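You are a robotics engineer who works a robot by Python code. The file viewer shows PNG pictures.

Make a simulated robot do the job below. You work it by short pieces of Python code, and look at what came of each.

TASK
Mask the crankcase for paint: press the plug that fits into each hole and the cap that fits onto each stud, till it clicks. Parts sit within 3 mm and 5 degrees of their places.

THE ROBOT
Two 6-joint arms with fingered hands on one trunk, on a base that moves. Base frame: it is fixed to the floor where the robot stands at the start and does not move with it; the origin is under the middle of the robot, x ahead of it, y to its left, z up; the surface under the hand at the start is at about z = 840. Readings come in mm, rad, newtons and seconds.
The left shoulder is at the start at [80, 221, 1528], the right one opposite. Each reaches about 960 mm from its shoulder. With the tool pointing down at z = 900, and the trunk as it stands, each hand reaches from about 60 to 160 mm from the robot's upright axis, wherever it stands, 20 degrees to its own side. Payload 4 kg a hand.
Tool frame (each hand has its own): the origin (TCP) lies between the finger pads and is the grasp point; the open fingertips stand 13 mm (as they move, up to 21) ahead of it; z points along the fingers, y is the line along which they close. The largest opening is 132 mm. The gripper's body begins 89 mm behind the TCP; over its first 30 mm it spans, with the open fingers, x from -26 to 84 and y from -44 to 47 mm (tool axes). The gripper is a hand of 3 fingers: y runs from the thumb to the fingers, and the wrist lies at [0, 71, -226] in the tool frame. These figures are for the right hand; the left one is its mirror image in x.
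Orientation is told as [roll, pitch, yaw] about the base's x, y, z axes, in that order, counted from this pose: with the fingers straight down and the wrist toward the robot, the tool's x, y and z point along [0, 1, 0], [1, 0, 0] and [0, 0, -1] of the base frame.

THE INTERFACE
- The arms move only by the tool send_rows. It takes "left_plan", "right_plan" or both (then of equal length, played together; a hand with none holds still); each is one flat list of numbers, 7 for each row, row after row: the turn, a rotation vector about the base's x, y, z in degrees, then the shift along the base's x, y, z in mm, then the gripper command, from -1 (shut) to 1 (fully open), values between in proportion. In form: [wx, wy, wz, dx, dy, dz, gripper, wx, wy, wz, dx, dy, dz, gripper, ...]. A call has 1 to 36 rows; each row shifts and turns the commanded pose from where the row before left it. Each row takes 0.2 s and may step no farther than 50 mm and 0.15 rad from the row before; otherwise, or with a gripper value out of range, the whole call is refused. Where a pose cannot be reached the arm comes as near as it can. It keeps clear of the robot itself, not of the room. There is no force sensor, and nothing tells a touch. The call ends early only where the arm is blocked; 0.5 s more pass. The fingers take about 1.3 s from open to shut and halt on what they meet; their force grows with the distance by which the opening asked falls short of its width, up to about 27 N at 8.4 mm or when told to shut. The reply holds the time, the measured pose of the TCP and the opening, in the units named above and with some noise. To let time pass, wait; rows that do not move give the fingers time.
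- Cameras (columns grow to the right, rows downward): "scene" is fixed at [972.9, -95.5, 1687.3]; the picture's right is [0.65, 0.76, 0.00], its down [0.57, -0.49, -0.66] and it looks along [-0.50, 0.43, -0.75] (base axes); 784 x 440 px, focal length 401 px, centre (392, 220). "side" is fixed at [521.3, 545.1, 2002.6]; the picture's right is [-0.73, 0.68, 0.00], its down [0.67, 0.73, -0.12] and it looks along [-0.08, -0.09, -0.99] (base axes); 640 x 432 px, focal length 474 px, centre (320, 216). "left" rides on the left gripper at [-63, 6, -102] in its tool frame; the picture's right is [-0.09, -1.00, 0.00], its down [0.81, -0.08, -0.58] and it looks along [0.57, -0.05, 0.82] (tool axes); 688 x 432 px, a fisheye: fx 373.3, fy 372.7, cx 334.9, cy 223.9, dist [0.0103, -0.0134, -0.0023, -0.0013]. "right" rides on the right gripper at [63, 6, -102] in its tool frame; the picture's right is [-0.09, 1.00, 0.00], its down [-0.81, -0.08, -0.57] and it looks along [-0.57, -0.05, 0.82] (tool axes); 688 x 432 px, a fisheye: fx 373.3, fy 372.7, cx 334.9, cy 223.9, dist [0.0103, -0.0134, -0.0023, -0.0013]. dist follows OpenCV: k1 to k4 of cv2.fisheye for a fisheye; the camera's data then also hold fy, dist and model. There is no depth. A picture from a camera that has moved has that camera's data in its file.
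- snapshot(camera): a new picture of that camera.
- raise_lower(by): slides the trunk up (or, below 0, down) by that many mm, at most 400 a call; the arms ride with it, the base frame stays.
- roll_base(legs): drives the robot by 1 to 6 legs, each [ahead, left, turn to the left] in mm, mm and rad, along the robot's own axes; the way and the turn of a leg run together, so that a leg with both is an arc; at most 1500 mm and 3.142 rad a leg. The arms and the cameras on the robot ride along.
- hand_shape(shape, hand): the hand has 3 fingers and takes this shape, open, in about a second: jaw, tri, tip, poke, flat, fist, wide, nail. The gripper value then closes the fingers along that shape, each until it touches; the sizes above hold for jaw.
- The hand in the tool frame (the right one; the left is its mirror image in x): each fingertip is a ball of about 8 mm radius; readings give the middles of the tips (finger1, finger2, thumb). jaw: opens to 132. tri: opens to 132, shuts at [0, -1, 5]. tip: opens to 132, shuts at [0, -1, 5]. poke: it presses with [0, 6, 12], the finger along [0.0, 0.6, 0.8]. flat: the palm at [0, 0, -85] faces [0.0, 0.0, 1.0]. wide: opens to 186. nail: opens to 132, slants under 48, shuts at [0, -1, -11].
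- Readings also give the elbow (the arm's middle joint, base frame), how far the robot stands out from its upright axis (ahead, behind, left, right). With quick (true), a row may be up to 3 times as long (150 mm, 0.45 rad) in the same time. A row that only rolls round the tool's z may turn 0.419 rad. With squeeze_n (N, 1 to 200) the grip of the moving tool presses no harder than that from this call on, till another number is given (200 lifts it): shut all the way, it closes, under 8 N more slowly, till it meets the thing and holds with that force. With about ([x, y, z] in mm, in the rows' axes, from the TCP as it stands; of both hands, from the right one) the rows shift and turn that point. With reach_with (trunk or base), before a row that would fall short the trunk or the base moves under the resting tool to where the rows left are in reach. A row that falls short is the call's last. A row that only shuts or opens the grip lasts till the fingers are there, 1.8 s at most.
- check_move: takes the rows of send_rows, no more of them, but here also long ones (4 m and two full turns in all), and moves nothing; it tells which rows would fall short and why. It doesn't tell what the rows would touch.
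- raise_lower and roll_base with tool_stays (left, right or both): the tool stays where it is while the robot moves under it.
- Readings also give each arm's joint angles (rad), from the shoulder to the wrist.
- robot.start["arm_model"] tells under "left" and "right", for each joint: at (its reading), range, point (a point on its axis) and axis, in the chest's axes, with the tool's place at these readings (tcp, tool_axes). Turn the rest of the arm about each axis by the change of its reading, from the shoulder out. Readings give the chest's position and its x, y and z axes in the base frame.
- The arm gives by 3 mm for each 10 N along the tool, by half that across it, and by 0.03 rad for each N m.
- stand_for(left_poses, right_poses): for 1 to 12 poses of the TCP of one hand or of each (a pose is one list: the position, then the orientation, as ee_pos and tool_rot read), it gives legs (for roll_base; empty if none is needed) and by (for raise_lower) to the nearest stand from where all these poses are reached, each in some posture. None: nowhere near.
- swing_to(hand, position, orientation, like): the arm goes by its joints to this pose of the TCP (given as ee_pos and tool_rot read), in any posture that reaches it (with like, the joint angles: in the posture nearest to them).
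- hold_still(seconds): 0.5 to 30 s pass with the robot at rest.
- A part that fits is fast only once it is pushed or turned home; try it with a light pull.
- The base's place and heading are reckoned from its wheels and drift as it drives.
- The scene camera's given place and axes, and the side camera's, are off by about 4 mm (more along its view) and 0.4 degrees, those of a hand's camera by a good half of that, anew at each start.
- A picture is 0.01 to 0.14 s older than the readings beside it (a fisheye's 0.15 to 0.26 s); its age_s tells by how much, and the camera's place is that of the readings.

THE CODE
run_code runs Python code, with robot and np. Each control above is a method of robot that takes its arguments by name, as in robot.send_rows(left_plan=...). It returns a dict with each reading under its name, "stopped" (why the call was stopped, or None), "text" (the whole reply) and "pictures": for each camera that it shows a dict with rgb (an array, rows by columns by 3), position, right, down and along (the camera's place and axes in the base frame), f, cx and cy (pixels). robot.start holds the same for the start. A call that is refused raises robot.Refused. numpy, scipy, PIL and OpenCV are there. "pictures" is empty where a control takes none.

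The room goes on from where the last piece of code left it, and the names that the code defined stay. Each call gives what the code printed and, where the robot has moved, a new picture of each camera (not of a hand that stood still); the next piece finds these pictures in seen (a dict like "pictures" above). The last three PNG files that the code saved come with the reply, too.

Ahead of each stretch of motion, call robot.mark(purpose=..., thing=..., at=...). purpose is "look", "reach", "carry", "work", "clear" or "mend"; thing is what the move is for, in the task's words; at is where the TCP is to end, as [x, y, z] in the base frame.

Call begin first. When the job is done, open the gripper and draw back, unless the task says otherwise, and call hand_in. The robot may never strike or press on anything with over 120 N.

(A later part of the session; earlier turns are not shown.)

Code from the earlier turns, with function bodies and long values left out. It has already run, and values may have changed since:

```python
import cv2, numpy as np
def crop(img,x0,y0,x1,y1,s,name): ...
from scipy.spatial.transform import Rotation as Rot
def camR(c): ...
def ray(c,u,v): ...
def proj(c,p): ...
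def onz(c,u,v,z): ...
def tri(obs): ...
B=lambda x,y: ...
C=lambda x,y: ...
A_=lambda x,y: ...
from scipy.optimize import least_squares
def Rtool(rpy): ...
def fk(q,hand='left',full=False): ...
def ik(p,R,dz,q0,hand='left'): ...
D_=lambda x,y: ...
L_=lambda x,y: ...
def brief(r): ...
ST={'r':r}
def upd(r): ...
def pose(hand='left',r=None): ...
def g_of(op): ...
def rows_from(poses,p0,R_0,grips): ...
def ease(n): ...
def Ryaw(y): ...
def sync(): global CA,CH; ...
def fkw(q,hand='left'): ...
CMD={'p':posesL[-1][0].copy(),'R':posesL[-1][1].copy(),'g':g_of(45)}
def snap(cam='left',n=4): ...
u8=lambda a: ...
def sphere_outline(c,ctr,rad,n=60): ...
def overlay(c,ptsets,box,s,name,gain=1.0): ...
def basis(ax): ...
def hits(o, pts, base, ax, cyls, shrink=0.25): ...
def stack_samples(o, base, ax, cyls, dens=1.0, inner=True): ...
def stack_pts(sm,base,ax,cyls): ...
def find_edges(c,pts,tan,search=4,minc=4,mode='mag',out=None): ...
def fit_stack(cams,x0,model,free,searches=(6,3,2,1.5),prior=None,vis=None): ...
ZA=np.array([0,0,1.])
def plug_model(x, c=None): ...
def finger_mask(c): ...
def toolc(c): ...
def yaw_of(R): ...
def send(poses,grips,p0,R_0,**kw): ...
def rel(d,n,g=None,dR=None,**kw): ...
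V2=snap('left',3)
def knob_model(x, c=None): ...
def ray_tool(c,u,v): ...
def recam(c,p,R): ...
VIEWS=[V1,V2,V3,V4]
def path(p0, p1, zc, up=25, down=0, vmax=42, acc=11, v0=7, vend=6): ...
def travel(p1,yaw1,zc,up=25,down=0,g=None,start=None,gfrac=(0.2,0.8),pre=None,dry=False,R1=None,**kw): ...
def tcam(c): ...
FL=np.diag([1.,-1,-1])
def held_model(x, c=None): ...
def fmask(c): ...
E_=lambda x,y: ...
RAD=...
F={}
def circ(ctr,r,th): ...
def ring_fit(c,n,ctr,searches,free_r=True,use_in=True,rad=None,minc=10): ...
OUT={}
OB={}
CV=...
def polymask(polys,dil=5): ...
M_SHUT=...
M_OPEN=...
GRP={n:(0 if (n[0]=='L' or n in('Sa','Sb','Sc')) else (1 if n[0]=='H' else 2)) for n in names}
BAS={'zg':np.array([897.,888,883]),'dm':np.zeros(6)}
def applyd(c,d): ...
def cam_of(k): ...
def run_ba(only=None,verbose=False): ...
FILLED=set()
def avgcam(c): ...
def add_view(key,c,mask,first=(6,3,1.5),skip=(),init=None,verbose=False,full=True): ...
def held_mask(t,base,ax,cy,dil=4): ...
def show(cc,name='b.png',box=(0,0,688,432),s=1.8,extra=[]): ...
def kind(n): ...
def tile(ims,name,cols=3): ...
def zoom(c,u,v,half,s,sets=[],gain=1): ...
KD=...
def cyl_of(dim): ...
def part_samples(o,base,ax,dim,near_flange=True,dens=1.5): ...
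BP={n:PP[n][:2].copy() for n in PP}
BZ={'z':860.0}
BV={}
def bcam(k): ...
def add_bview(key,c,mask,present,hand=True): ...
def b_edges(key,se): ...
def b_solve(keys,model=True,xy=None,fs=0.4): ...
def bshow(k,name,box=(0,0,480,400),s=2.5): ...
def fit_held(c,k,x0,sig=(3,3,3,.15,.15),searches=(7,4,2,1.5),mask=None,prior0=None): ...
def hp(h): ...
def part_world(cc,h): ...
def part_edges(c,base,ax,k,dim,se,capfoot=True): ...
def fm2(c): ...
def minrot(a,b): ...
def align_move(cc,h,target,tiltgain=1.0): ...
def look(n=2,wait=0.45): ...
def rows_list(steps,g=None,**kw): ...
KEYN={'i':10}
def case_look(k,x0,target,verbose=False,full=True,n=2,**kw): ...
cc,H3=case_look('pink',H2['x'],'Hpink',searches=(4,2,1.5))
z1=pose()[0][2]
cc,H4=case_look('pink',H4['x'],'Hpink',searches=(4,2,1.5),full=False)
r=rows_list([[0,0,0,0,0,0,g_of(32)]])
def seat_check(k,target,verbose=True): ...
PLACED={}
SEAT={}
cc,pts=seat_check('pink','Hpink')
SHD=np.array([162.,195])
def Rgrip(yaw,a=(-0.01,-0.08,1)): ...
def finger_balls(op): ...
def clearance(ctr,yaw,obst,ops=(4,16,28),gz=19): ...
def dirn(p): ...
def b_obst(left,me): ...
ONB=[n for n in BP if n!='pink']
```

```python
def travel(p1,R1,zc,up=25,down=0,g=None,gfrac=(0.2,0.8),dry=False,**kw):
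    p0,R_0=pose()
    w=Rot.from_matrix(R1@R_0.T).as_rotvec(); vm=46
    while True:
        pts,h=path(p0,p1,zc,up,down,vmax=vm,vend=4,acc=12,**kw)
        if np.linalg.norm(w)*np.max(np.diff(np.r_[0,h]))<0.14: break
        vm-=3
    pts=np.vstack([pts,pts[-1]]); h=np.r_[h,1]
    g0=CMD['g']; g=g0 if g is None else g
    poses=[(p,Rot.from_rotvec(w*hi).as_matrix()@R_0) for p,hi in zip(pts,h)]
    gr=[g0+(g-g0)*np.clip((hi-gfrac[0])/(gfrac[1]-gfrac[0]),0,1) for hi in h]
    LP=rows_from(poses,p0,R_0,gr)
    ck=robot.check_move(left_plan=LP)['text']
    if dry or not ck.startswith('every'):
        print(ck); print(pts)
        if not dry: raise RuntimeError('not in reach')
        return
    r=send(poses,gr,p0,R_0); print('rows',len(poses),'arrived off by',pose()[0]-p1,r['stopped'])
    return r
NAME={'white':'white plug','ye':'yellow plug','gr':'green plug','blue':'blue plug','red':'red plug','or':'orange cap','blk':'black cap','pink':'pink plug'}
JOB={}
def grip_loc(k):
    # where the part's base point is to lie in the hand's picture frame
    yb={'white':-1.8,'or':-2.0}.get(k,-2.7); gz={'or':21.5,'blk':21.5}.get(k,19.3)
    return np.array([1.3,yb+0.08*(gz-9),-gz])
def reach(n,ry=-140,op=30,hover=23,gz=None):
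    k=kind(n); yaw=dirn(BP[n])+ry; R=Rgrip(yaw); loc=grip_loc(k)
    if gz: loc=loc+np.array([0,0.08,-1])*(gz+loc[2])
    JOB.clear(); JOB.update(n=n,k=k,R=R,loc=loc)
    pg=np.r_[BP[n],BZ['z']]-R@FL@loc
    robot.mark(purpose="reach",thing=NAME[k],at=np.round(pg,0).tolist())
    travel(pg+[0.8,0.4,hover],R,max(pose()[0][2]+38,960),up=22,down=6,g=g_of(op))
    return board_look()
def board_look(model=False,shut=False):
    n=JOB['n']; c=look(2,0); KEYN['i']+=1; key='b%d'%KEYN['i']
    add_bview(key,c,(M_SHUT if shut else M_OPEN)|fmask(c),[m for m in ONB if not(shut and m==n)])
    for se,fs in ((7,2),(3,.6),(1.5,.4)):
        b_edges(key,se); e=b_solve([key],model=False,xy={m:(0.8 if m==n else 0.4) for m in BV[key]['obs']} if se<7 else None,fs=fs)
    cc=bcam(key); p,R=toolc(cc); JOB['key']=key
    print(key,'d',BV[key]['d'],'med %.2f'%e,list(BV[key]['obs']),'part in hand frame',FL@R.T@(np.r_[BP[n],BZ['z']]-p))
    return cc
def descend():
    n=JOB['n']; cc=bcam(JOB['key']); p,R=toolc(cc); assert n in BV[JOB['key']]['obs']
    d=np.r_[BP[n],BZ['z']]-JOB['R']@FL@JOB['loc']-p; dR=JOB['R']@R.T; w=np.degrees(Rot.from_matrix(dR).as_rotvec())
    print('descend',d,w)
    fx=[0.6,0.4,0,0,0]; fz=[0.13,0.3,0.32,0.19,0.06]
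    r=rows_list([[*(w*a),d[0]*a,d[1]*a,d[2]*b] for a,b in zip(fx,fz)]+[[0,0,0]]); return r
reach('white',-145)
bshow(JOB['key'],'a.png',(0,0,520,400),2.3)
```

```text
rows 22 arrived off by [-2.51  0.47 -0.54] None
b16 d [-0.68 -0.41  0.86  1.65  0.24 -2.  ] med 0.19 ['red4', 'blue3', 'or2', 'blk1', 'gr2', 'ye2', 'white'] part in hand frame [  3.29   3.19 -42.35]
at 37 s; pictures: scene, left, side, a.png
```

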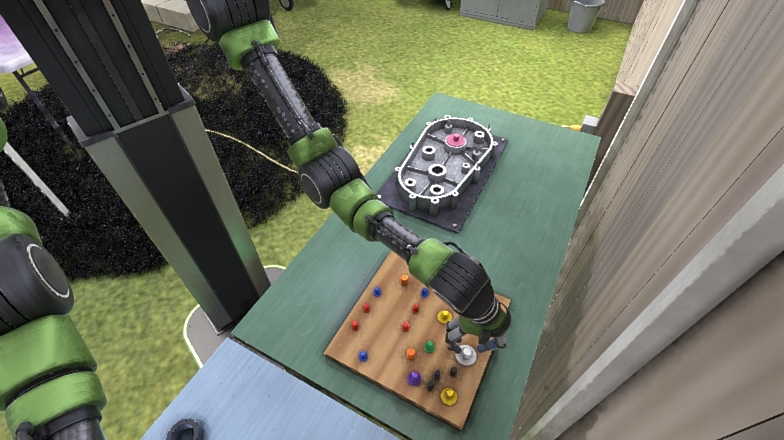

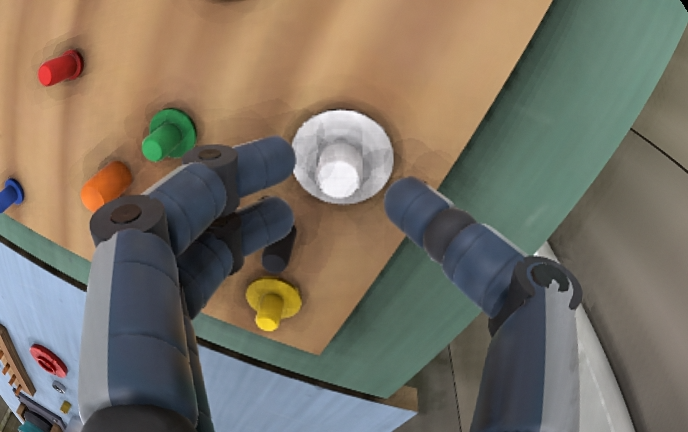

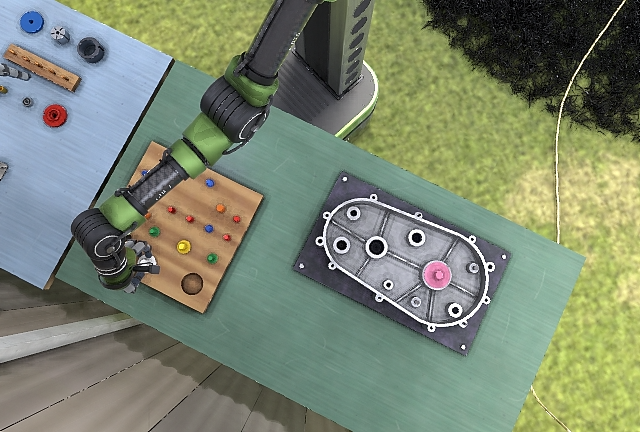

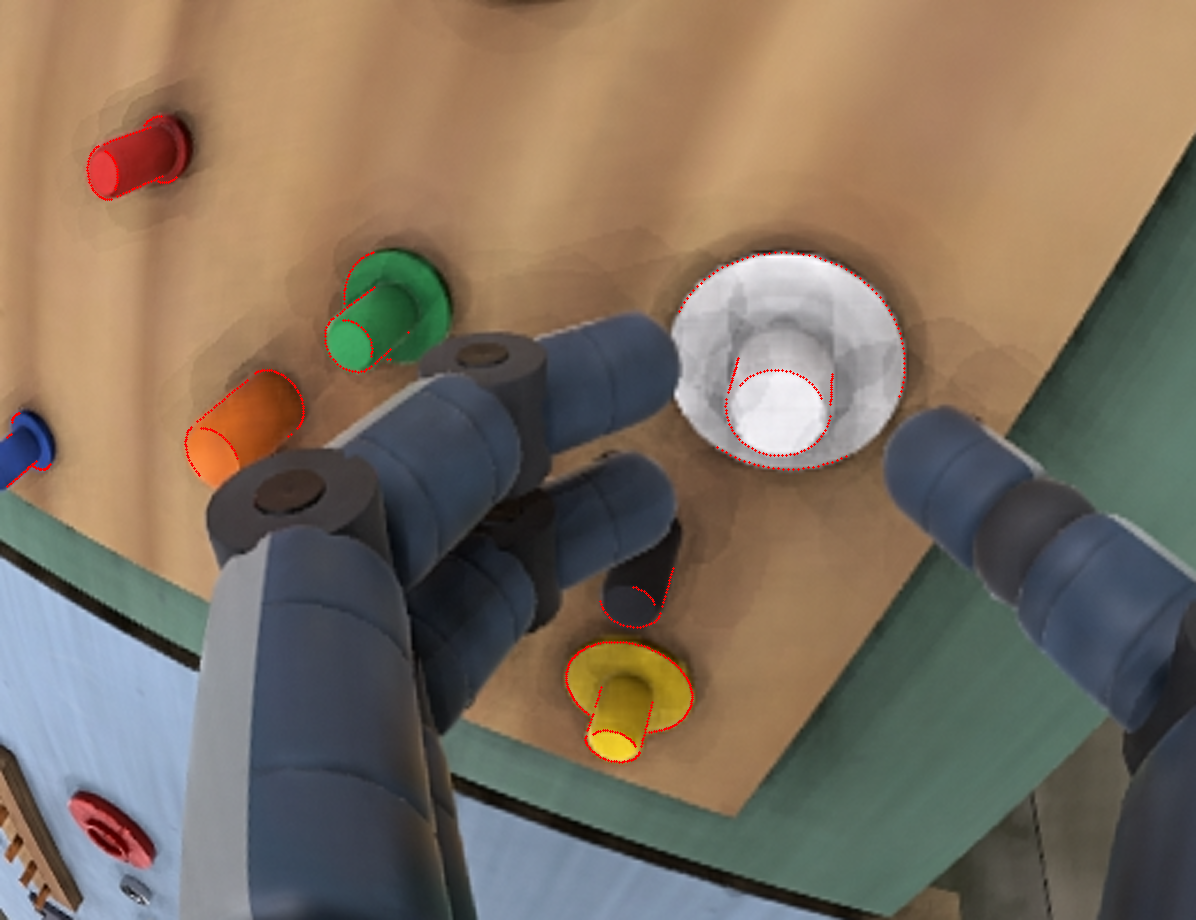

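```python
def close_on(tolx=1.5,toly=2.5):
    cc=board_look(); p,R=toolc(cc); n=JOB['n']; loc=FL@R.T@(np.r_[BP[n],BZ['z']]-p); e=loc-JOB['loc']; print('grip error',e)
    if abs(e[0])>tolx or abs(e[1])>toly or e[2]>1.8 or e[2]<-2.5: print('NOT CLOSING'); return None
    r=rows_list([[0,0,0,0,0,0,-1]]); brief(r)
    c=look(2,0); up=FL@R.T@ZA; x0=np.r_[loc,up[:2]/up[2]]
    h=fit_held(c,JOB['k'],x0,sig=(2,2,0.3,.03,.03),mask=fm2(c),searches=(6,3,1.5)); hp(h); JOB['h0']=h
    return h
descend(); h=close_on()
if h: overlay(h['t'],[h['pts'],h['m']],(240,100,430,270),6,'a.png')
```

```text
descend [  2.76   0.05 -23.33] [ 0.1  -0.2  -0.07]
b17 d [-0.86 -0.11 -0.1   2.42  0.3  -2.22] med 0.22 ['red4', 'or2', 'blk1', 'gr2', 'ye2', 'white'] part in hand frame [  0.86  -2.77 -19.9 ]
grip error [-0.44 -1.79 -0.6 ]
t 40.2 stopped None L [820.7, 250.7, 879.3] [-0.011, -0.079, -2.453] open 9.0 tips [[-11.8, 14.7, 4.9], [11.8, 11.2, 6.3], [0.4, -10.3, 2.6]]
held [  0.67  -1.41 -19.8 ] tilt [-3.   -4.27] med 0.22 frac 0.24 sd [0.22 0.13 0.29] [0.31 0.46]
at 40 s; pictures: scene, left, side, a.png
```

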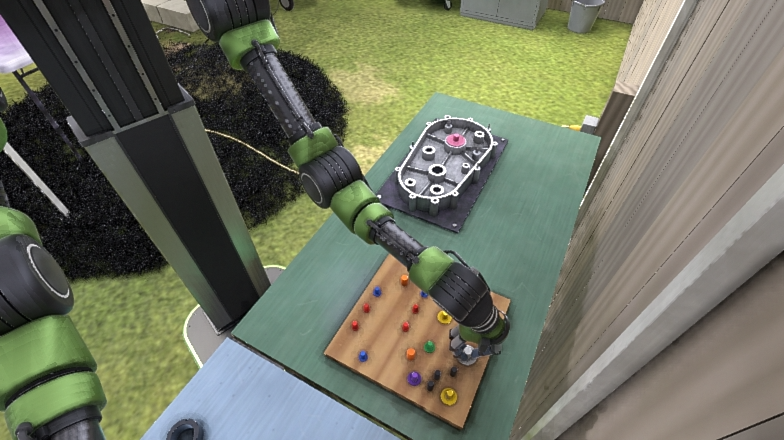

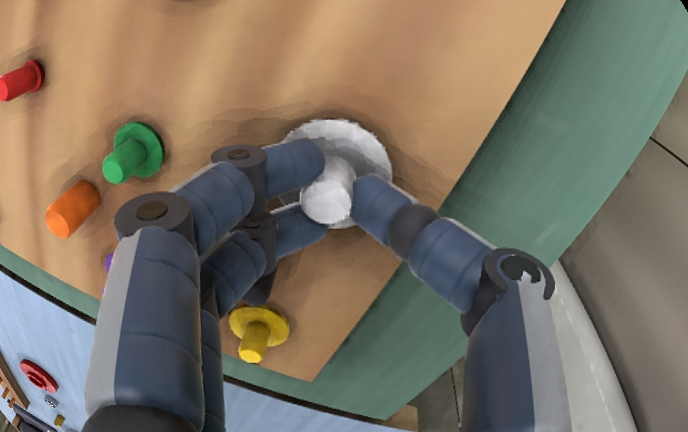

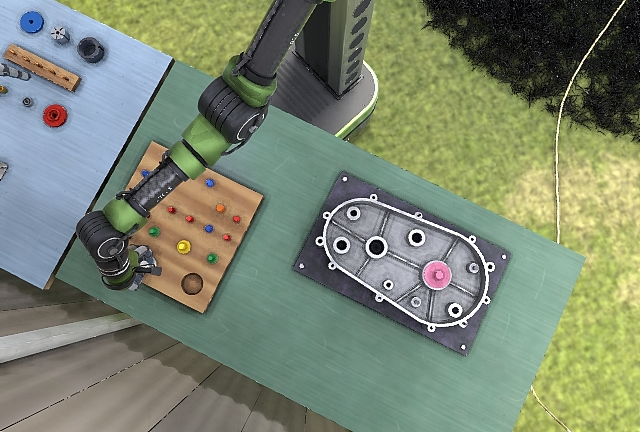

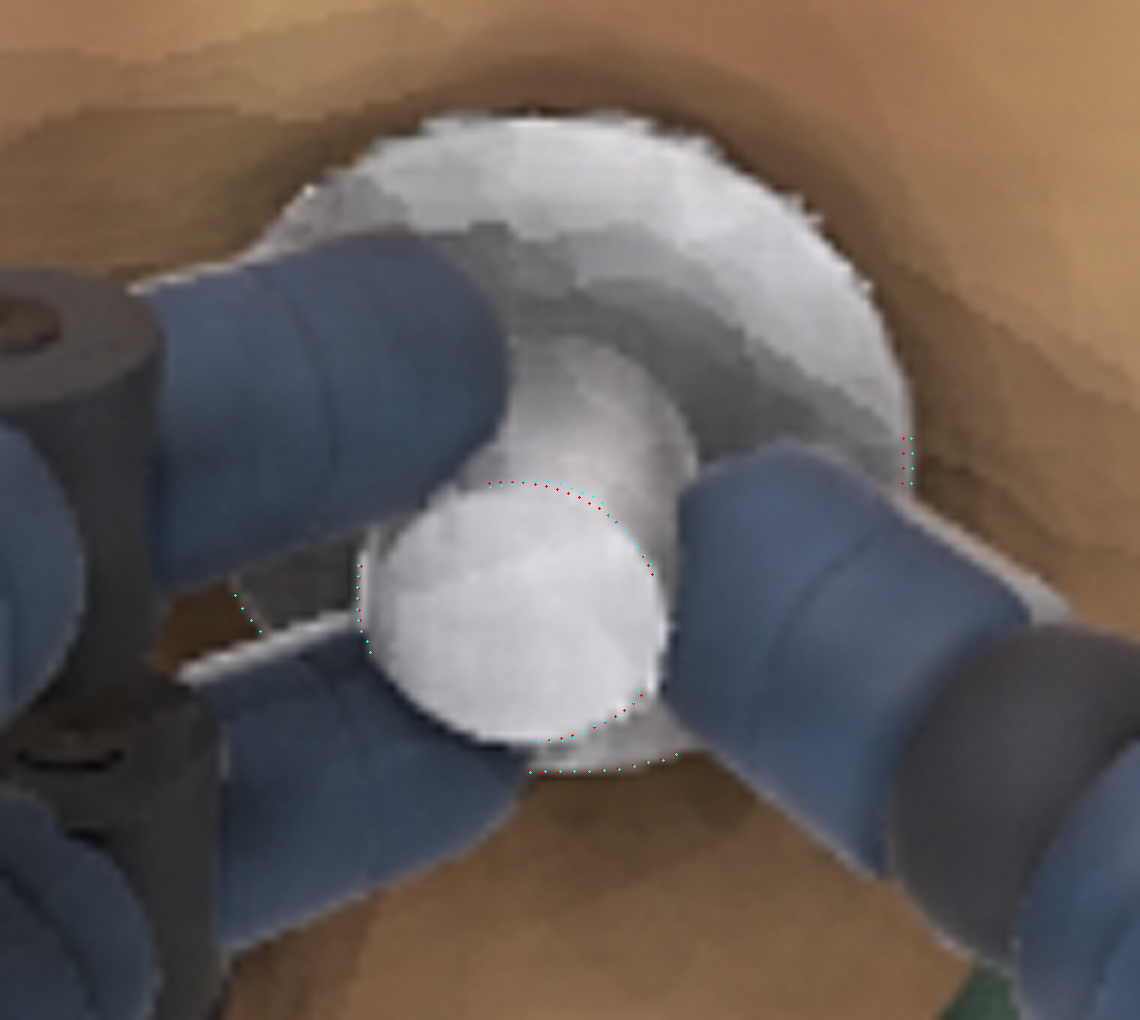

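```python
def part_edges(c,base,ax,k,dim,se,capfoot=True):
    o=np.array(c['position']); cy=cyl_of(dim)
    sm=part_samples(o,base,ax,dim,near_flange=(k in('pink','white','ye')) or not capfoot)
    if not capfoot and dim[0]==0: sm=sm[~((sm[:,0]==1)&(sm[:,2]==0))]
    pts,tan=stack_pts(sm,base,ax,cy)
    v=(sm[:,0]>0)|~hits(o,pts,base,ax,cy[1:],shrink=-0.6)
    m,nr,ok,mk=find_edges(c,pts,tan,se,minc=3); ok&=v
    return sm[ok],m[ok],nr[ok],len(sm)
for nm,uv,z in (('thumb',(416.2,201.6),8),('f1',(264,157.5),9),('f2',(263,218),9)):
    o,d=ray_tool(V2,*uv); print(nm,o+d*(z-o[2])/d[2])
c=VIEWS[-1]; h=fit_held(c,'white',JOB['h0']['x'],sig=(2,2,1,.05,.05),mask=fm2(c),searches=(3,1.5)); hp(h); JOB['h0']=h
def c_obst(me):
    o=[]
    for n in F:
        if n==me: continue
        if n in PLACED: k=PLACED[n]; o.append((n,*F[n][:2],KD[k][1],F[n][2]+4+KD[k][2]))
        elif n[0]=='S': o.append((n,*F[n][:2],4,F[n][2]+24))
        elif n[0]=='L': o.append((n,*F[n][:2],9,F[n][2]))
    for p in RIM: o.append(('rim',*p,3,BAS['zg'][0]))
    return o
def rim_pts():
    a=(F['Hwhite']-F['Hpink'])[:2]; pts=[]
    ring=sorted([n for n in F if GRP[n]==0],key=lambda n:np.arctan2(*(F[n][:2]-np.array([355,660]))[::-1]))
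    from scipy.interpolate import CubicSpline
    Q=np.array([F[n][:2]-(RAD[n][1]-0.5)*np.array([np.cos(OUT[n]),np.sin(OUT[n])]) for n in ring]); Q=np.vstack([Q,Q[0]])
    s=np.r_[0,np.cumsum(np.linalg.norm(np.diff(Q,axis=0),axis=1))]
    return CubicSpline(s,Q,bc_type='periodic')(np.arange(0,s[-1],5))
RIM=rim_pts()
def c_clear(tg,gz=19.3): print(tg,round(dirn(F[tg])),[(ry,)+tuple(map(str,clearance(F[tg]+[0,0,3.5],dirn(F[tg])+ry,c_obst(tg),gz=gz))) for ry in (-160,-150,-140,-130,-120)])
def carry(tg,ry=-140,hov=25):
    h=JOB['h0']; JOB['tg']=tg; R=Rgrip(dirn(F[tg])+ry,np.r_[h['x'][3:],1])
    ps=F[tg]+[0,0,3.5]-R@FL@h['x'][:3]
    robot.mark(purpose="carry",thing=NAME[JOB['k']],at=np.round(ps,0).tolist())
    travel(ps+[0.8,0.4,hov-3.5],R,max(972,ps[2]+hov+18),up=20,down=5)
    brief(ST['r'])
def hover_look(sig=(2,2,1.0,.1,.1),searches=(7,4,2,1.5),x0=None):
    c=look(3,0); KEYN['i']+=1; key='v%d'%KEYN['i']; k=JOB['k']; tg=JOB['tg']
    h=fit_held(c,k,JOB['h0']['x'] if x0 is None else x0,mask=fm2(c),sig=sig,searches=searches); hp(h)
    m=M_SHUT|held_mask(h['t'],h['x'][:3],np.r_[h['x'][3:],1],cyl_of(KD[k])+([(KD[k][0]-4,-13,-2)] if KD[k][0]>0 else []),3); t=avgcam(c)
    for tg2,kk in PLACED.items():
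        base=F[tg2]+[0,0,SEAT.get(kk,3.5)]
        if (base-t['position'])@t['along']>30: m=m|held_mask(t,base,ZA,cyl_of(KD[kk]),3)
    cc=add_view(key,c,m); JOB['ck']=key; JOB['h']=h
    w,ax=part_world(cc,h); print('tool',toolc(cc)[0],'part-target',w-F[tg],'lean',np.degrees(ax[:2]),[n for kk,n in OB if kk==key])
    return cc,h
def pic(name='a.png',box=(240,70,440,260),s=6):
    cc=cam_of(JOB['ck']); h=JOB['h']; tg=JOB['tg']
    overlay(cc,[np.vstack([circ(F[tg],r,np.linspace(0,6.28,int(30+3*r))) for r in RAD[tg]]),proj(h['t'],h['pts'])],box,s,name)
c_clear('Hwhite')
carry('Hwhite',-140); hover_look(); pic()
```

```text
thumb [  0.77 -28.94   8.  ]
f1 [-10.77  24.04   9.  ]
f2 [13.43 24.57  9.  ]
held [ -0.24  -1.28 -18.49] tilt [-2.63 -4.7 ] med 0.27 frac 0.40 sd [0.15 0.1  0.29] [0.31 0.43]
Hwhite 60 [(-160, '59.3', 'Sb'), (-150, '67.4', 'rim'), (-140, '68.3', 'rim'), (-130, '65.7', 'rim'), (-120, '62.4', 'rim')]
rows 20 arrived off by [ 0.65  1.33 -0.42] None
t 45.3 stopped None L [388.1, 593.7, 936.4] [-0.044, -0.083, -1.388] open 8.5 tips [[-11.7, 12.7, 4.6], [12.0, 9.4, 4.9], [0.4, -10.3, 2.6]]
held [ -1.42  -0.74 -18.28] tilt [ 1.45 -4.4 ] med 0.25 frac 0.30 sd [0.16 0.1  0.33] [0.42 0.5 ]
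v18 n 6 d [-0.71 -1.05 -0.21  1.16  1.22 -1.72] zg [900.09 892.72 887.93]
tool [387.03 591.7  936.16] part-target [-1.37  0.33 24.38] lean [3.96 0.93] ['Hpink', 'Hy1', 'Hg2', 'L3', 'L6', 'Se']
at 45 s; pictures: scene, left, side, a.png
```

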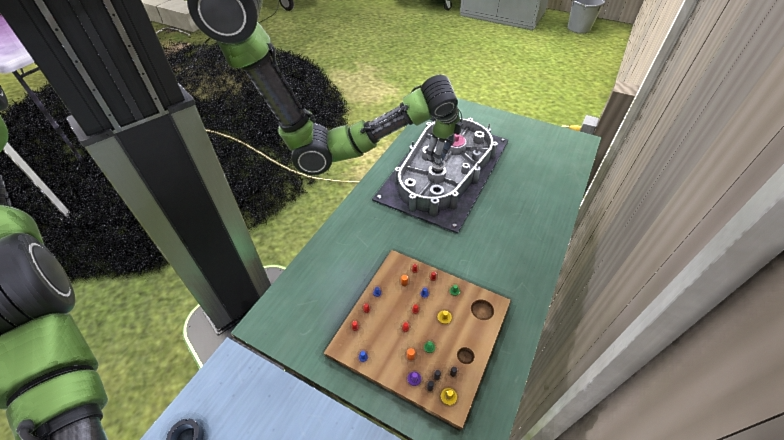

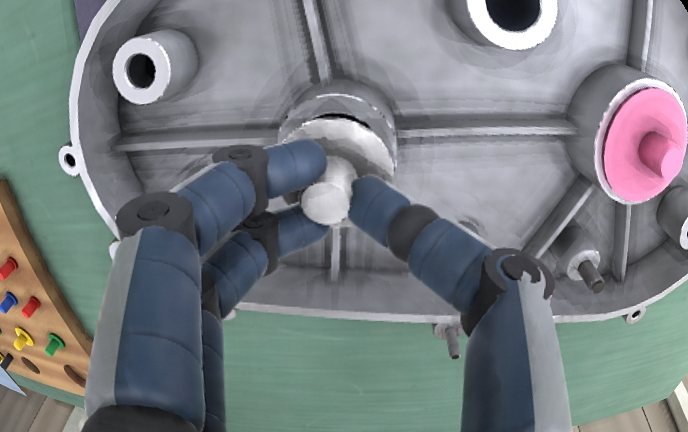

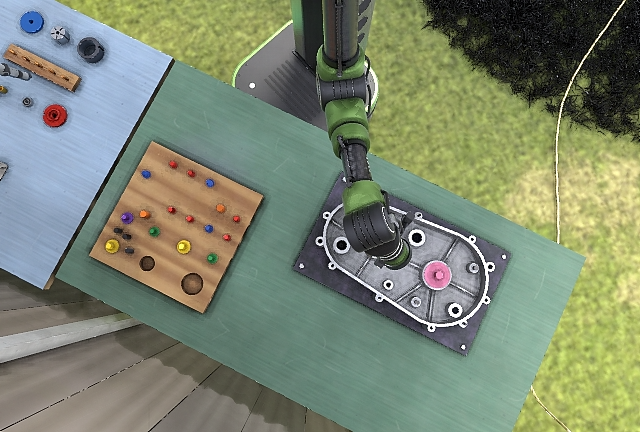

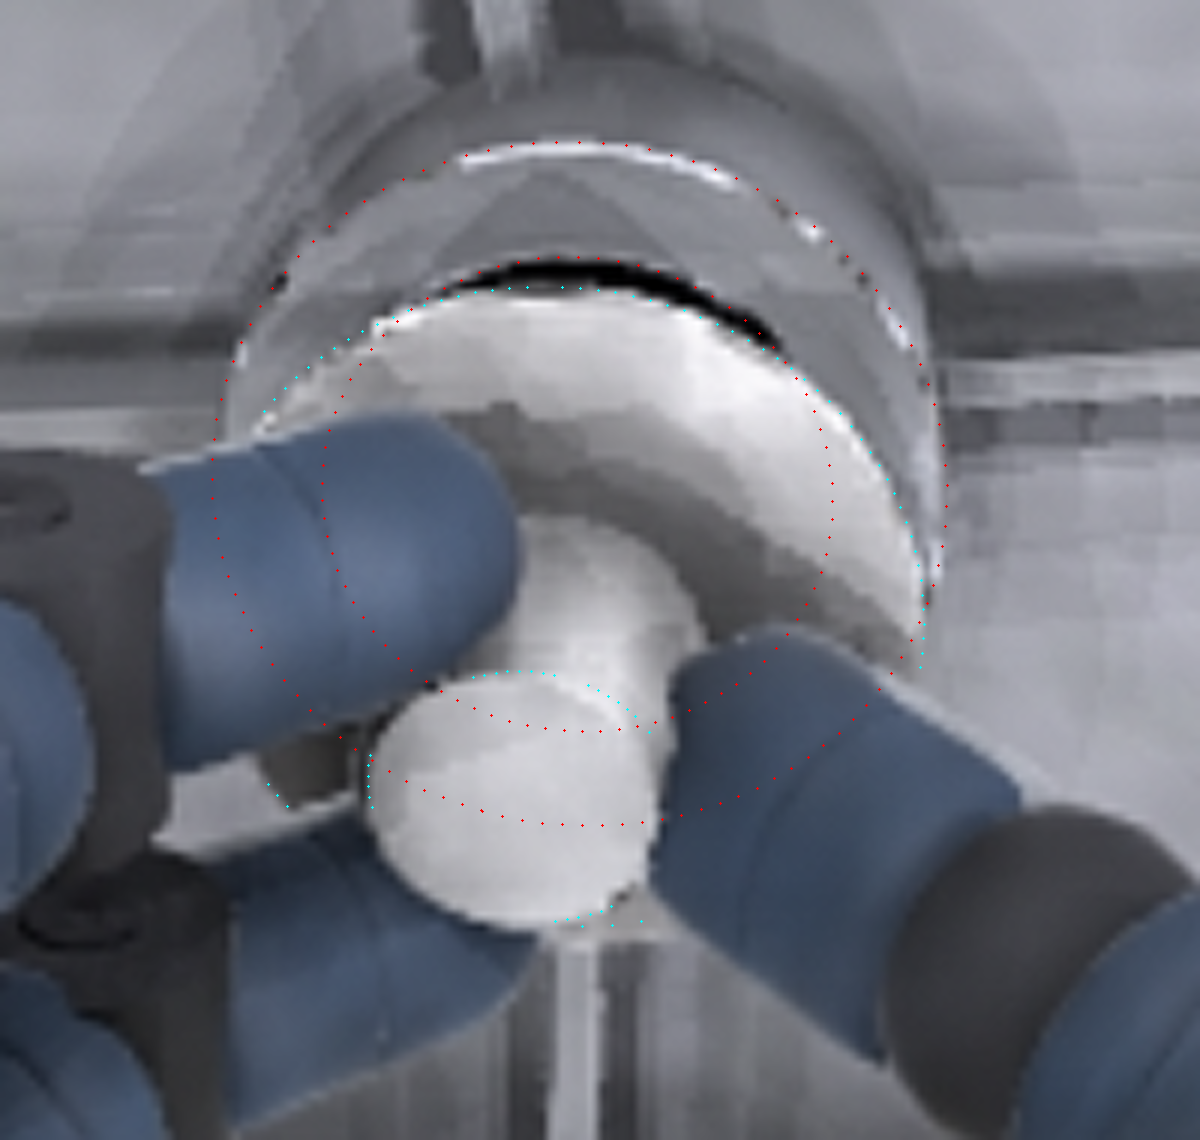

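```python
def fm2(c):
    im=cv2.GaussianBlur(c['rgb'].astype(np.float32),(0,0),0.6); r_,g_,b_=im[...,0],im[...,1],im[...,2]
    m=((b_>r_+16)&(b_<175)&(b_-g_<48)&(g_-b_<5)&(r_<0.78*b_)).astype(np.uint8)
    m=cv2.morphologyEx(m,cv2.MORPH_OPEN,np.ones((5,5),np.uint8))
    # only edges lying well inside the fingers are dropped, so that the knob's outline against them still counts
    m=cv2.dilate(m,np.ones((3,3),np.uint8))
    m|=polymask([[(212,148),(250,142),(266,150),(266,205),(215,215)],[(240,215),(280,212),(280,275),(240,275)],[(388,215),(415,203),(440,212),(436,245),(408,262),(390,248)]],2); return m
ims=[]
for c in (VIEWS[-2],VIEWS[-1]):
    h=fit_held(c,'white',[0.2,-1.2,-19.3,-.02,-.08],sig=(2,2,0.1,.05,.05),mask=fm2(c),searches=(3,2,1.5)); hp(h)
    ims.append(overlay(h['t'],[h['pts'],h['m']],(265,105,405,240),5,None))
tile(ims,'a.png',2)
cc=cam_of(JOB['ck']); w,ax=part_world(cc,h); print(w-F['Hwhite'],np.degrees(ax[:2]))
```

```text
held [  0.13  -1.05 -19.25] tilt [-2.5 -5.5] med 0.29 frac 0.47 sd [0.08 0.08 0.09] [0.29 0.37]
held [ -1.05  -0.61 -19.26] tilt [ 2.47 -6.34] med 0.59 frac 0.32 sd [0.11 0.1  0.1 ] [0.37 0.44]
[-1.06  0.44 23.37] [ 5.29 -0.79]
at 45 s; pictures: a.png
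```

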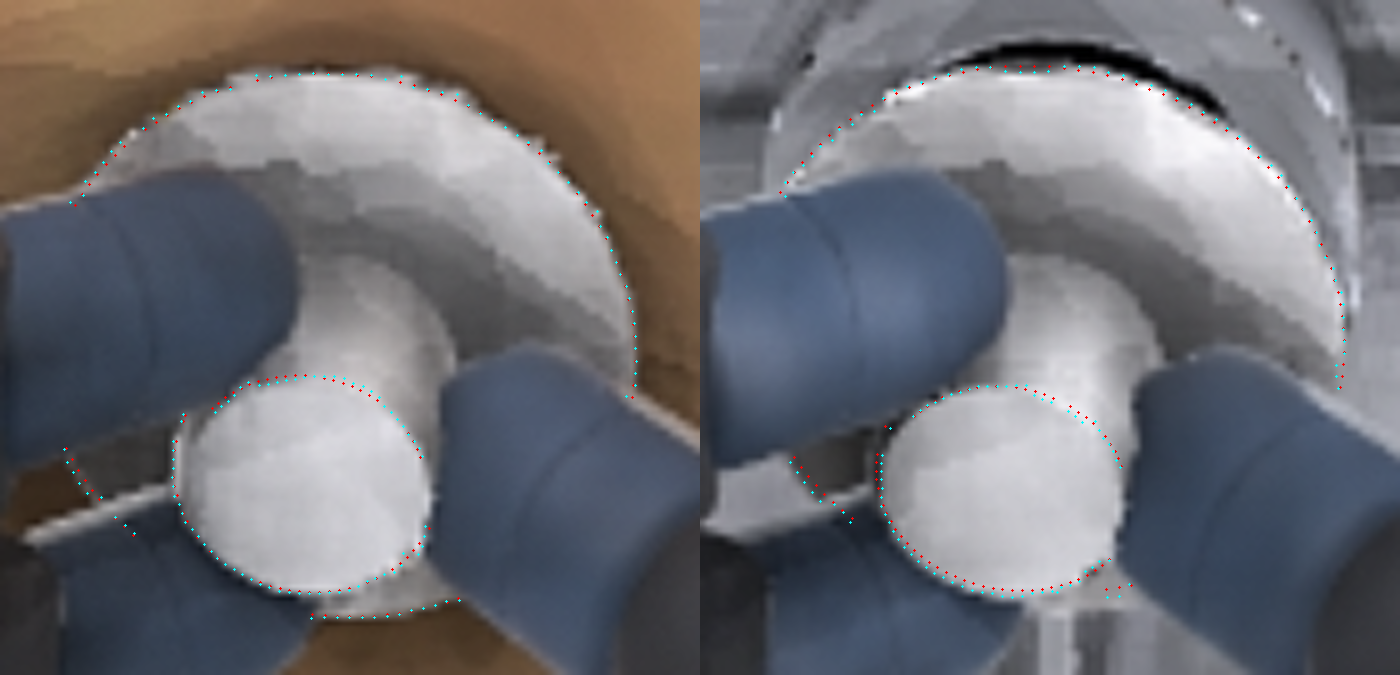

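```python
def enter(depth=6.0,tiltgain=1.0,bias=(0,0)):
    cc=cam_of(JOB['ck']); h=JOB['h']; tg=JOB['tg']
    d,dR=align_move(cc,h,F[tg]+[bias[0],bias[1],depth],tiltgain); w=np.degrees(Rot.from_matrix(dR).as_rotvec()); print('enter',d,w)
    fx=[0.55,0.45,0,0,0,0]; fz=[0.08,0.16,0.22,0.24,0.2,0.10]
    z0=pose()[0][2]
    r=rows_list([[*(w*a),d[0]*a,d[1]*a,d[2]*b] for a,b in zip(fx,fz)]+[[0,0,0]]); JOB['zc']=z0+d[2]
    print('lag',round(pose()[0][2]-JOB['zc'],2),r['stopped'],'open',r['left_opening'])
def press(dz):
    robot.mark(purpose="work",thing=NAME[JOB['k']],at=np.round(pose()[0]-[0,0,3],0).tolist())
    n=max(2,int(np.ceil(dz/3.2))); r=rows_list([[0,0,-dz/n]]*n+[[0,0,0]]); JOB['zc']-=dz; JOB['zp']=pose()[0][2]
    print('press: z',JOB['zp'],'lag',round(JOB['zp']-JOB['zc'],2),r['stopped'],'open',r['left_opening'])
def pull(over=4.0):
    dz=JOB['zp']-JOB['zc']+over; n=max(3,int(np.ceil(dz/4))); r=rows_list([[0,0,dz/n]]*n+[[0,0,0]]); JOB['zc']+=dz
    JOB['zq']=pose()[0][2]; print('pull: rose',round(JOB['zq']-JOB['zp'],2),'of',over,r['stopped']); return JOB['zq']-JOB['zp']
def release(op=30):
    robot.mark(purpose="clear",thing=NAME[JOB['k']],at=np.round(pose()[0]+[0,0,3],0).tolist())
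    r=rows_list([[0,0,0,0,0,0,g_of(op)]]); print('sprang up',round(pose()[0][2]-JOB['zq'],2),'open',r['left_opening'])
    ONB.remove(JOB['n']); cc,pts=seat_check(JOB['k'],JOB['tg']); show(cc,'b.png',box=(220,70,450,270),s=4.5,extra=[pts])
JOB['h']['x']=np.array([-1.2,-.65,-18.7,np.radians(1.7),np.radians(-5)])
enter()
cc,h=hover_look(sig=(2,2,.3,.05,.05),searches=(3,2,1.5),x0=JOB['h']['x']); pic()
```

```text
enter [ -0.22  -0.55 -17.85] [ 0.39 -4.32  0.  ]
lag -0.95 None open 8.6
held [ -0.78  -0.68 -18.55] tilt [ 1.48 -6.45] med 0.46 frac 0.39 sd [0.14 0.08 0.22] [0.4 0.4]
v19 n 6 d [-0.72 -1.14  0.75  1.4   1.37 -1.26] zg [900.17 892.8  887.99]
tool [385.86 590.7  918.93] part-target [-0.81 -0.23  6.69] lean [ 0.22 -1.35] ['Hpink', 'Hy1', 'Hg2', 'L3', 'L6', 'Se']
at 47 s; pictures: scene, left, side, a.png
```

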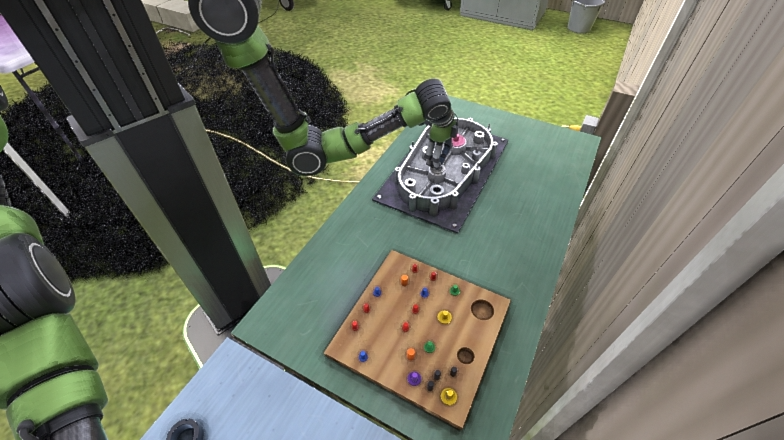

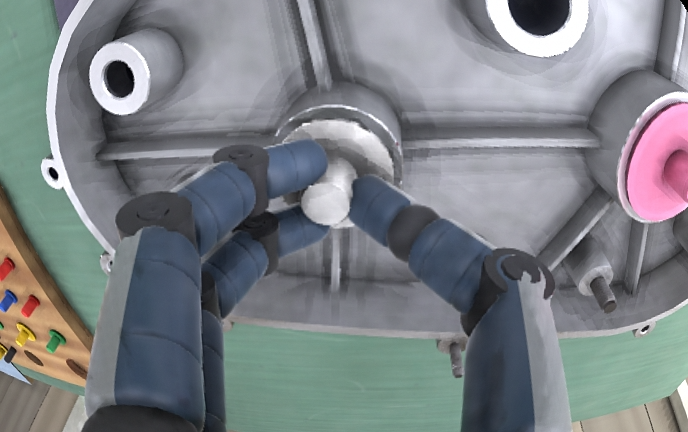

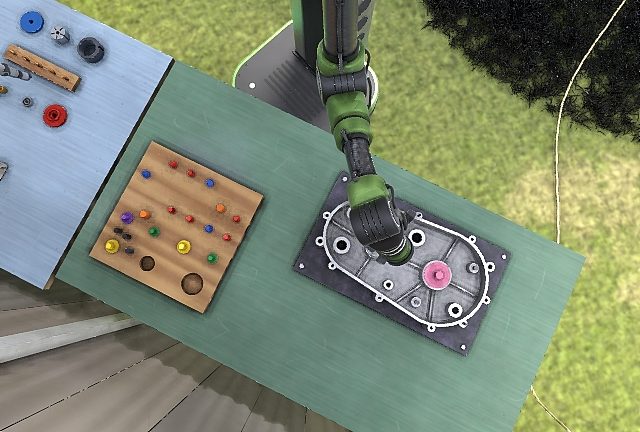

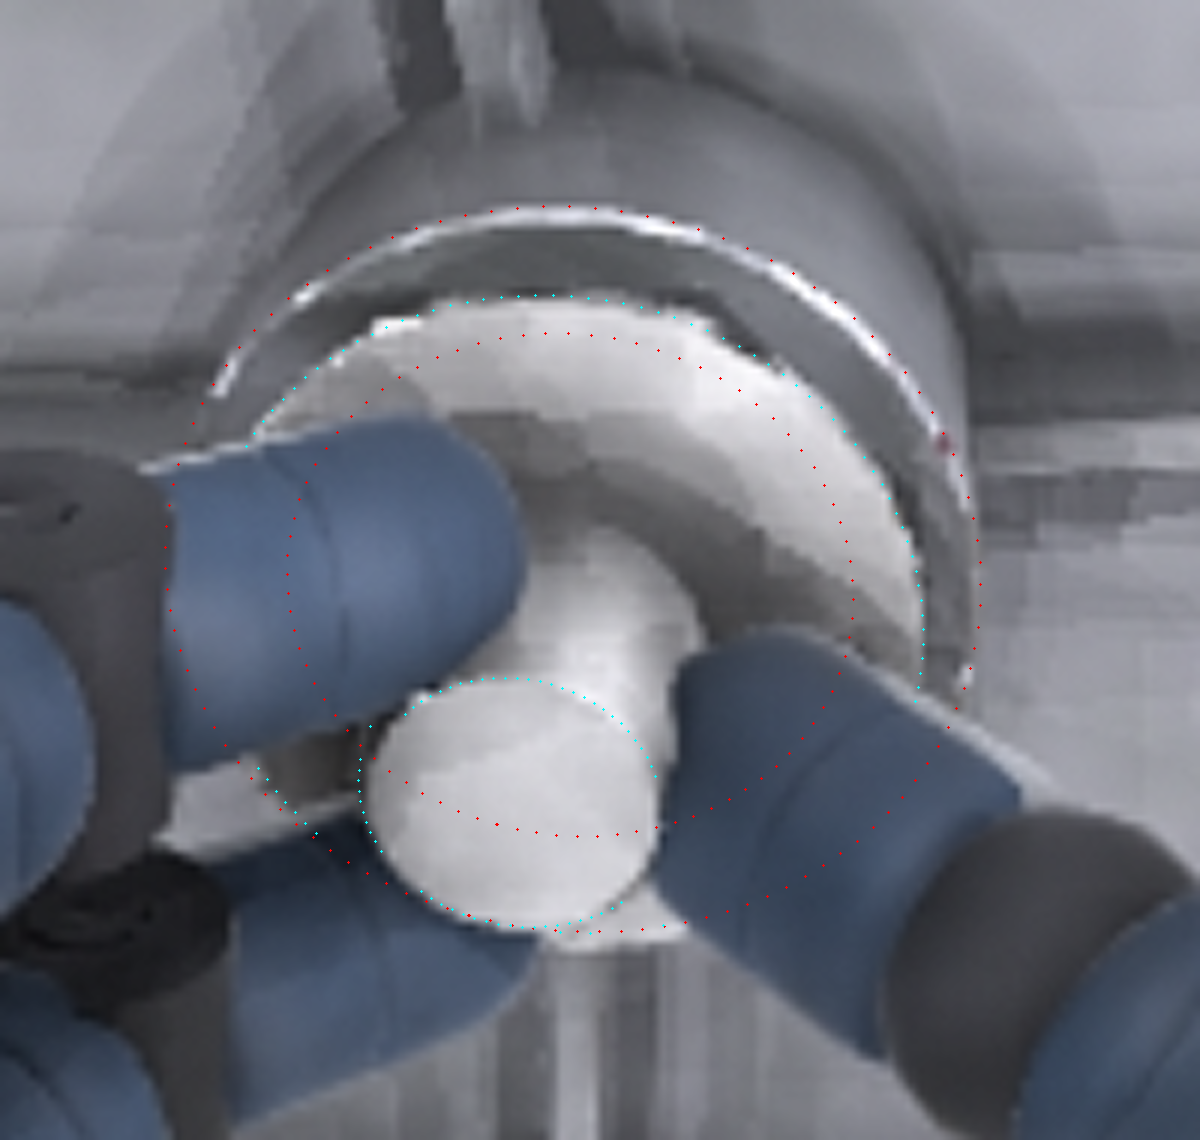

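```python
def tool_z():
    c=look(1,0); KEYN['i']+=1; key='v%d'%KEYN['i']; h=JOB['h']; k=JOB['k']
    m=CV[JOB['ck']]['c']['mask']
    cc=add_view(key,c,m,first=(4,2),full=False); p=toolc(cc)[0]
    CV.pop(key); [OB.pop(q) for q in list(OB) if q[0]==key]
    return p,c
pa=toolc(cam_of(JOB['ck']))[0]
press(11.5); pb,cb=tool_z(); print('by picture',pb-pa)
pull(4.0); pc,cq=tool_z(); print('by picture',pc-pb)
tile([zoom(cb,335,170,90,3.5),zoom(cq,335,170,90,3.5)],'a.png',2)
```

```text
press: z 914.9 lag 7.85 None open 9.4
v20 n 6 d [ 0.11 -0.78  1.03  0.52  1.29 -0.97] zg [900.17 892.8  887.99]
by picture [ 0.67  0.65 -4.18]
pull: rose 0.3 of 4.0 None
v21 n 6 d [-0.92 -1.07 -0.22  1.37  1.13 -0.78] zg [900.17 892.8  887.99]
by picture [ 0.03 -0.26  0.61]
at 49 s; pictures: scene, left, side, a.png
```

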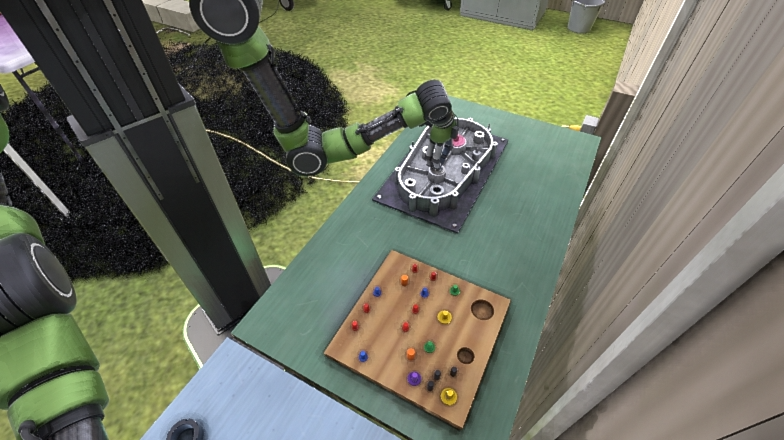

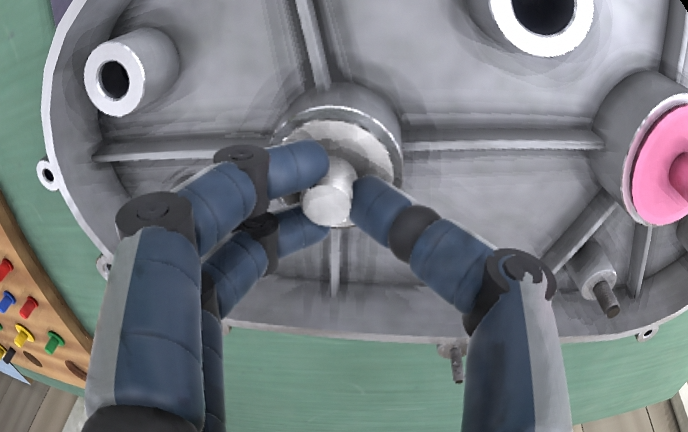

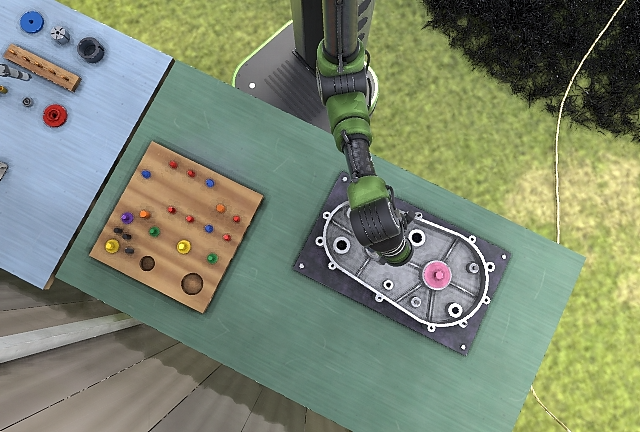

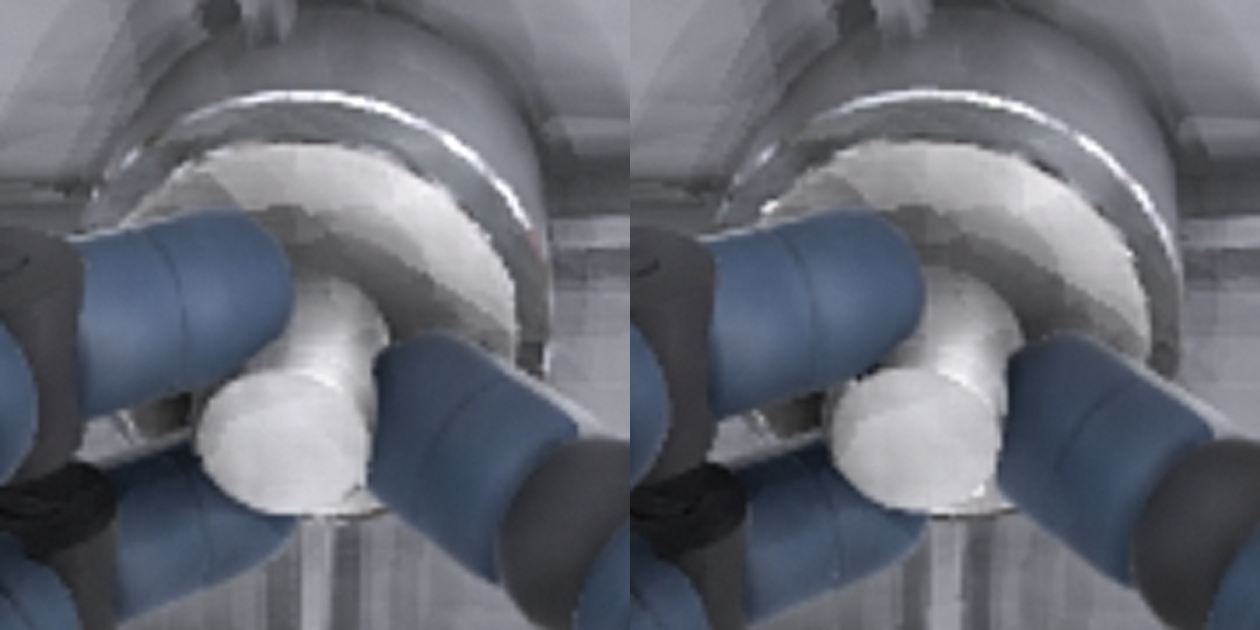

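```python
release()
reach('ye1',-140,op=28)
bshow(JOB['key'],'a.png',(0,0,520,400),2.3)
for t in F: 
    if t not in PLACED: c_clear(t)
```

```text
sprang up 3.2 open 30.6
v22 n 7 d [-0.15 -0.95  0.69  1.87  0.66 -1.9 ] zg [900.13 892.77 887.96]
seated white Hwhite offset [0.04 0.07 4.2 ] lean [-0.47  0.62] med 0.33 179 243
rows 17 arrived off by [ 2.86 -0.49  1.63] None
b23 d [-0.8  -0.46  0.    1.92  0.22 -1.57] med 0.23 ['red3', 'red5', 'red6', 'blue2', 'blue3', 'blk1', 'blk2', 'blk3', 'gr1', 'gr2', 'ye1', 'ye2'] part in hand frame [ -0.37  -1.56 -43.6 ]
Hy1 72 [(-160, '12.3', 'rim'), (-150, '14.8', 'rim'), (-140, '17.8', 'rim'), (-130, '19.2', 'rim'), (-120, '20.9', 'rim')]
Hy2 50 [(-160, '11.5', 'rim'), (-150, '9.3', 'rim'), (-140, '7.5', 'rim'), (-130, '6.1', 'rim'), (-120, '5.1', 'rim')]
Hg1 73 [(-160, '-2.6', 'rim'), (-150, '-2.6', 'rim'), (-140, '-2.5', 'rim'), (-130, '-1.5', 'rim'), (-120, '0.8', 'rim')]
Hg2 55 [(-160, '-0.4', 'rim'), (-150, '-0.4', 'rim'), (-140, '-0.4', 'rim'), (-130, '-0.4', 'rim'), (-120, '-0.4', 'rim')]
Hb_in 61 [(-160, '7.8', 'rim'), (-150, '8.3', 'rim'), (-140, '6.8', 'rim'), (-130, '5.3', 'rim'), (-120, '3.1', 'rim')]
L1 84 [(-160, '-0.4', 'Sd'), (-150, '-0.6', 'Sd'), (-140, '1.0', 'Sd'), (-130, '3.8', 'Sd'), (-120, '5.9', 'Sd')]
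L2 79 [(-160, '6.3', 'rim'), (-150, '6.3', 'rim'), (-140, '6.3', 'rim'), (-130, '6.5', 'rim'), (-120, '6.6', 'rim')]
L3 67 [(-160, '6.7', 'rim'), (-150, '6.7', 'rim'), (-140, '6.7', 'rim'), (-130, '6.6', 'rim'), (-120, '6.5', 'rim')]
L4 47 [(-160, '6.6', 'rim'), (-150, '6.6', 'rim'), (-140, '6.5', 'rim'), (-130, '5.6', 'rim'), (-120, '4.7', 'rim')]
L5 43 [(-160, '6.5', 'rim'), (-150, '5.3', 'rim'), (-140, '4.7', 'rim'), (-130, '4.7', 'rim'), (-120, '5.2', 'rim')]
L6 45 [(-160, '5.5', 'rim'), (-150, '5.7', 'rim'), (-140, '5.8', 'rim'), (-130, '5.9', 'rim'), (-120, '5.9', 'rim')]
L7 64 [(-160, '5.6', 'rim'), (-150, '5.1', 'rim'), (-140, '4.7', 'rim'), (-130, '4.7', 'rim'), (-120, '5.5', 'rim')]
L8 85 [(-160, '6.5', 'rim'), (-150, '6.6', 'rim'), (-140, '6.7', 'rim'), (-130, '6.6', 'rim'), (-120, '6.5', 'rim')]
Sa 73 [(-160, '6.5', 'rim'), (-150, '6.6', 'rim'), (-140, '6.7', 'rim'), (-130, '6.8', 'rim'), (-120, '6.8', 'rim')]
Sb 58 [(-160, '6.7', 'rim'), (-150, '6.6', 'rim'), (-140, '6.6', 'rim'), (-130, '5.2', 'rim'), (-120, '4.7', 'rim')]
Sc 76 [(-160, '4.7', 'rim'), (-150, '4.7', 'rim'), (-140, '5.6', 'rim'), (-130, '6.5', 'rim'), (-120, '6.7', 'rim')]
Sd 81 [(-160, '-6.3', 'rim'), (-150, '-7.4', 'rim'), (-140, '-7.4', 'rim'), (-130, '-7.4', 'L1'), (-120, '-7.4', 'L1')]
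Se 66 [(-160, '7.9', 'rim'), (-150, '11.0', 'rim'), (-140, '9.2', 'rim'), (-130, '6.3', 'rim'), (-120, '3.9', 'rim')]
at 55 s; pictures: scene, left, side, b.png, a.png
```

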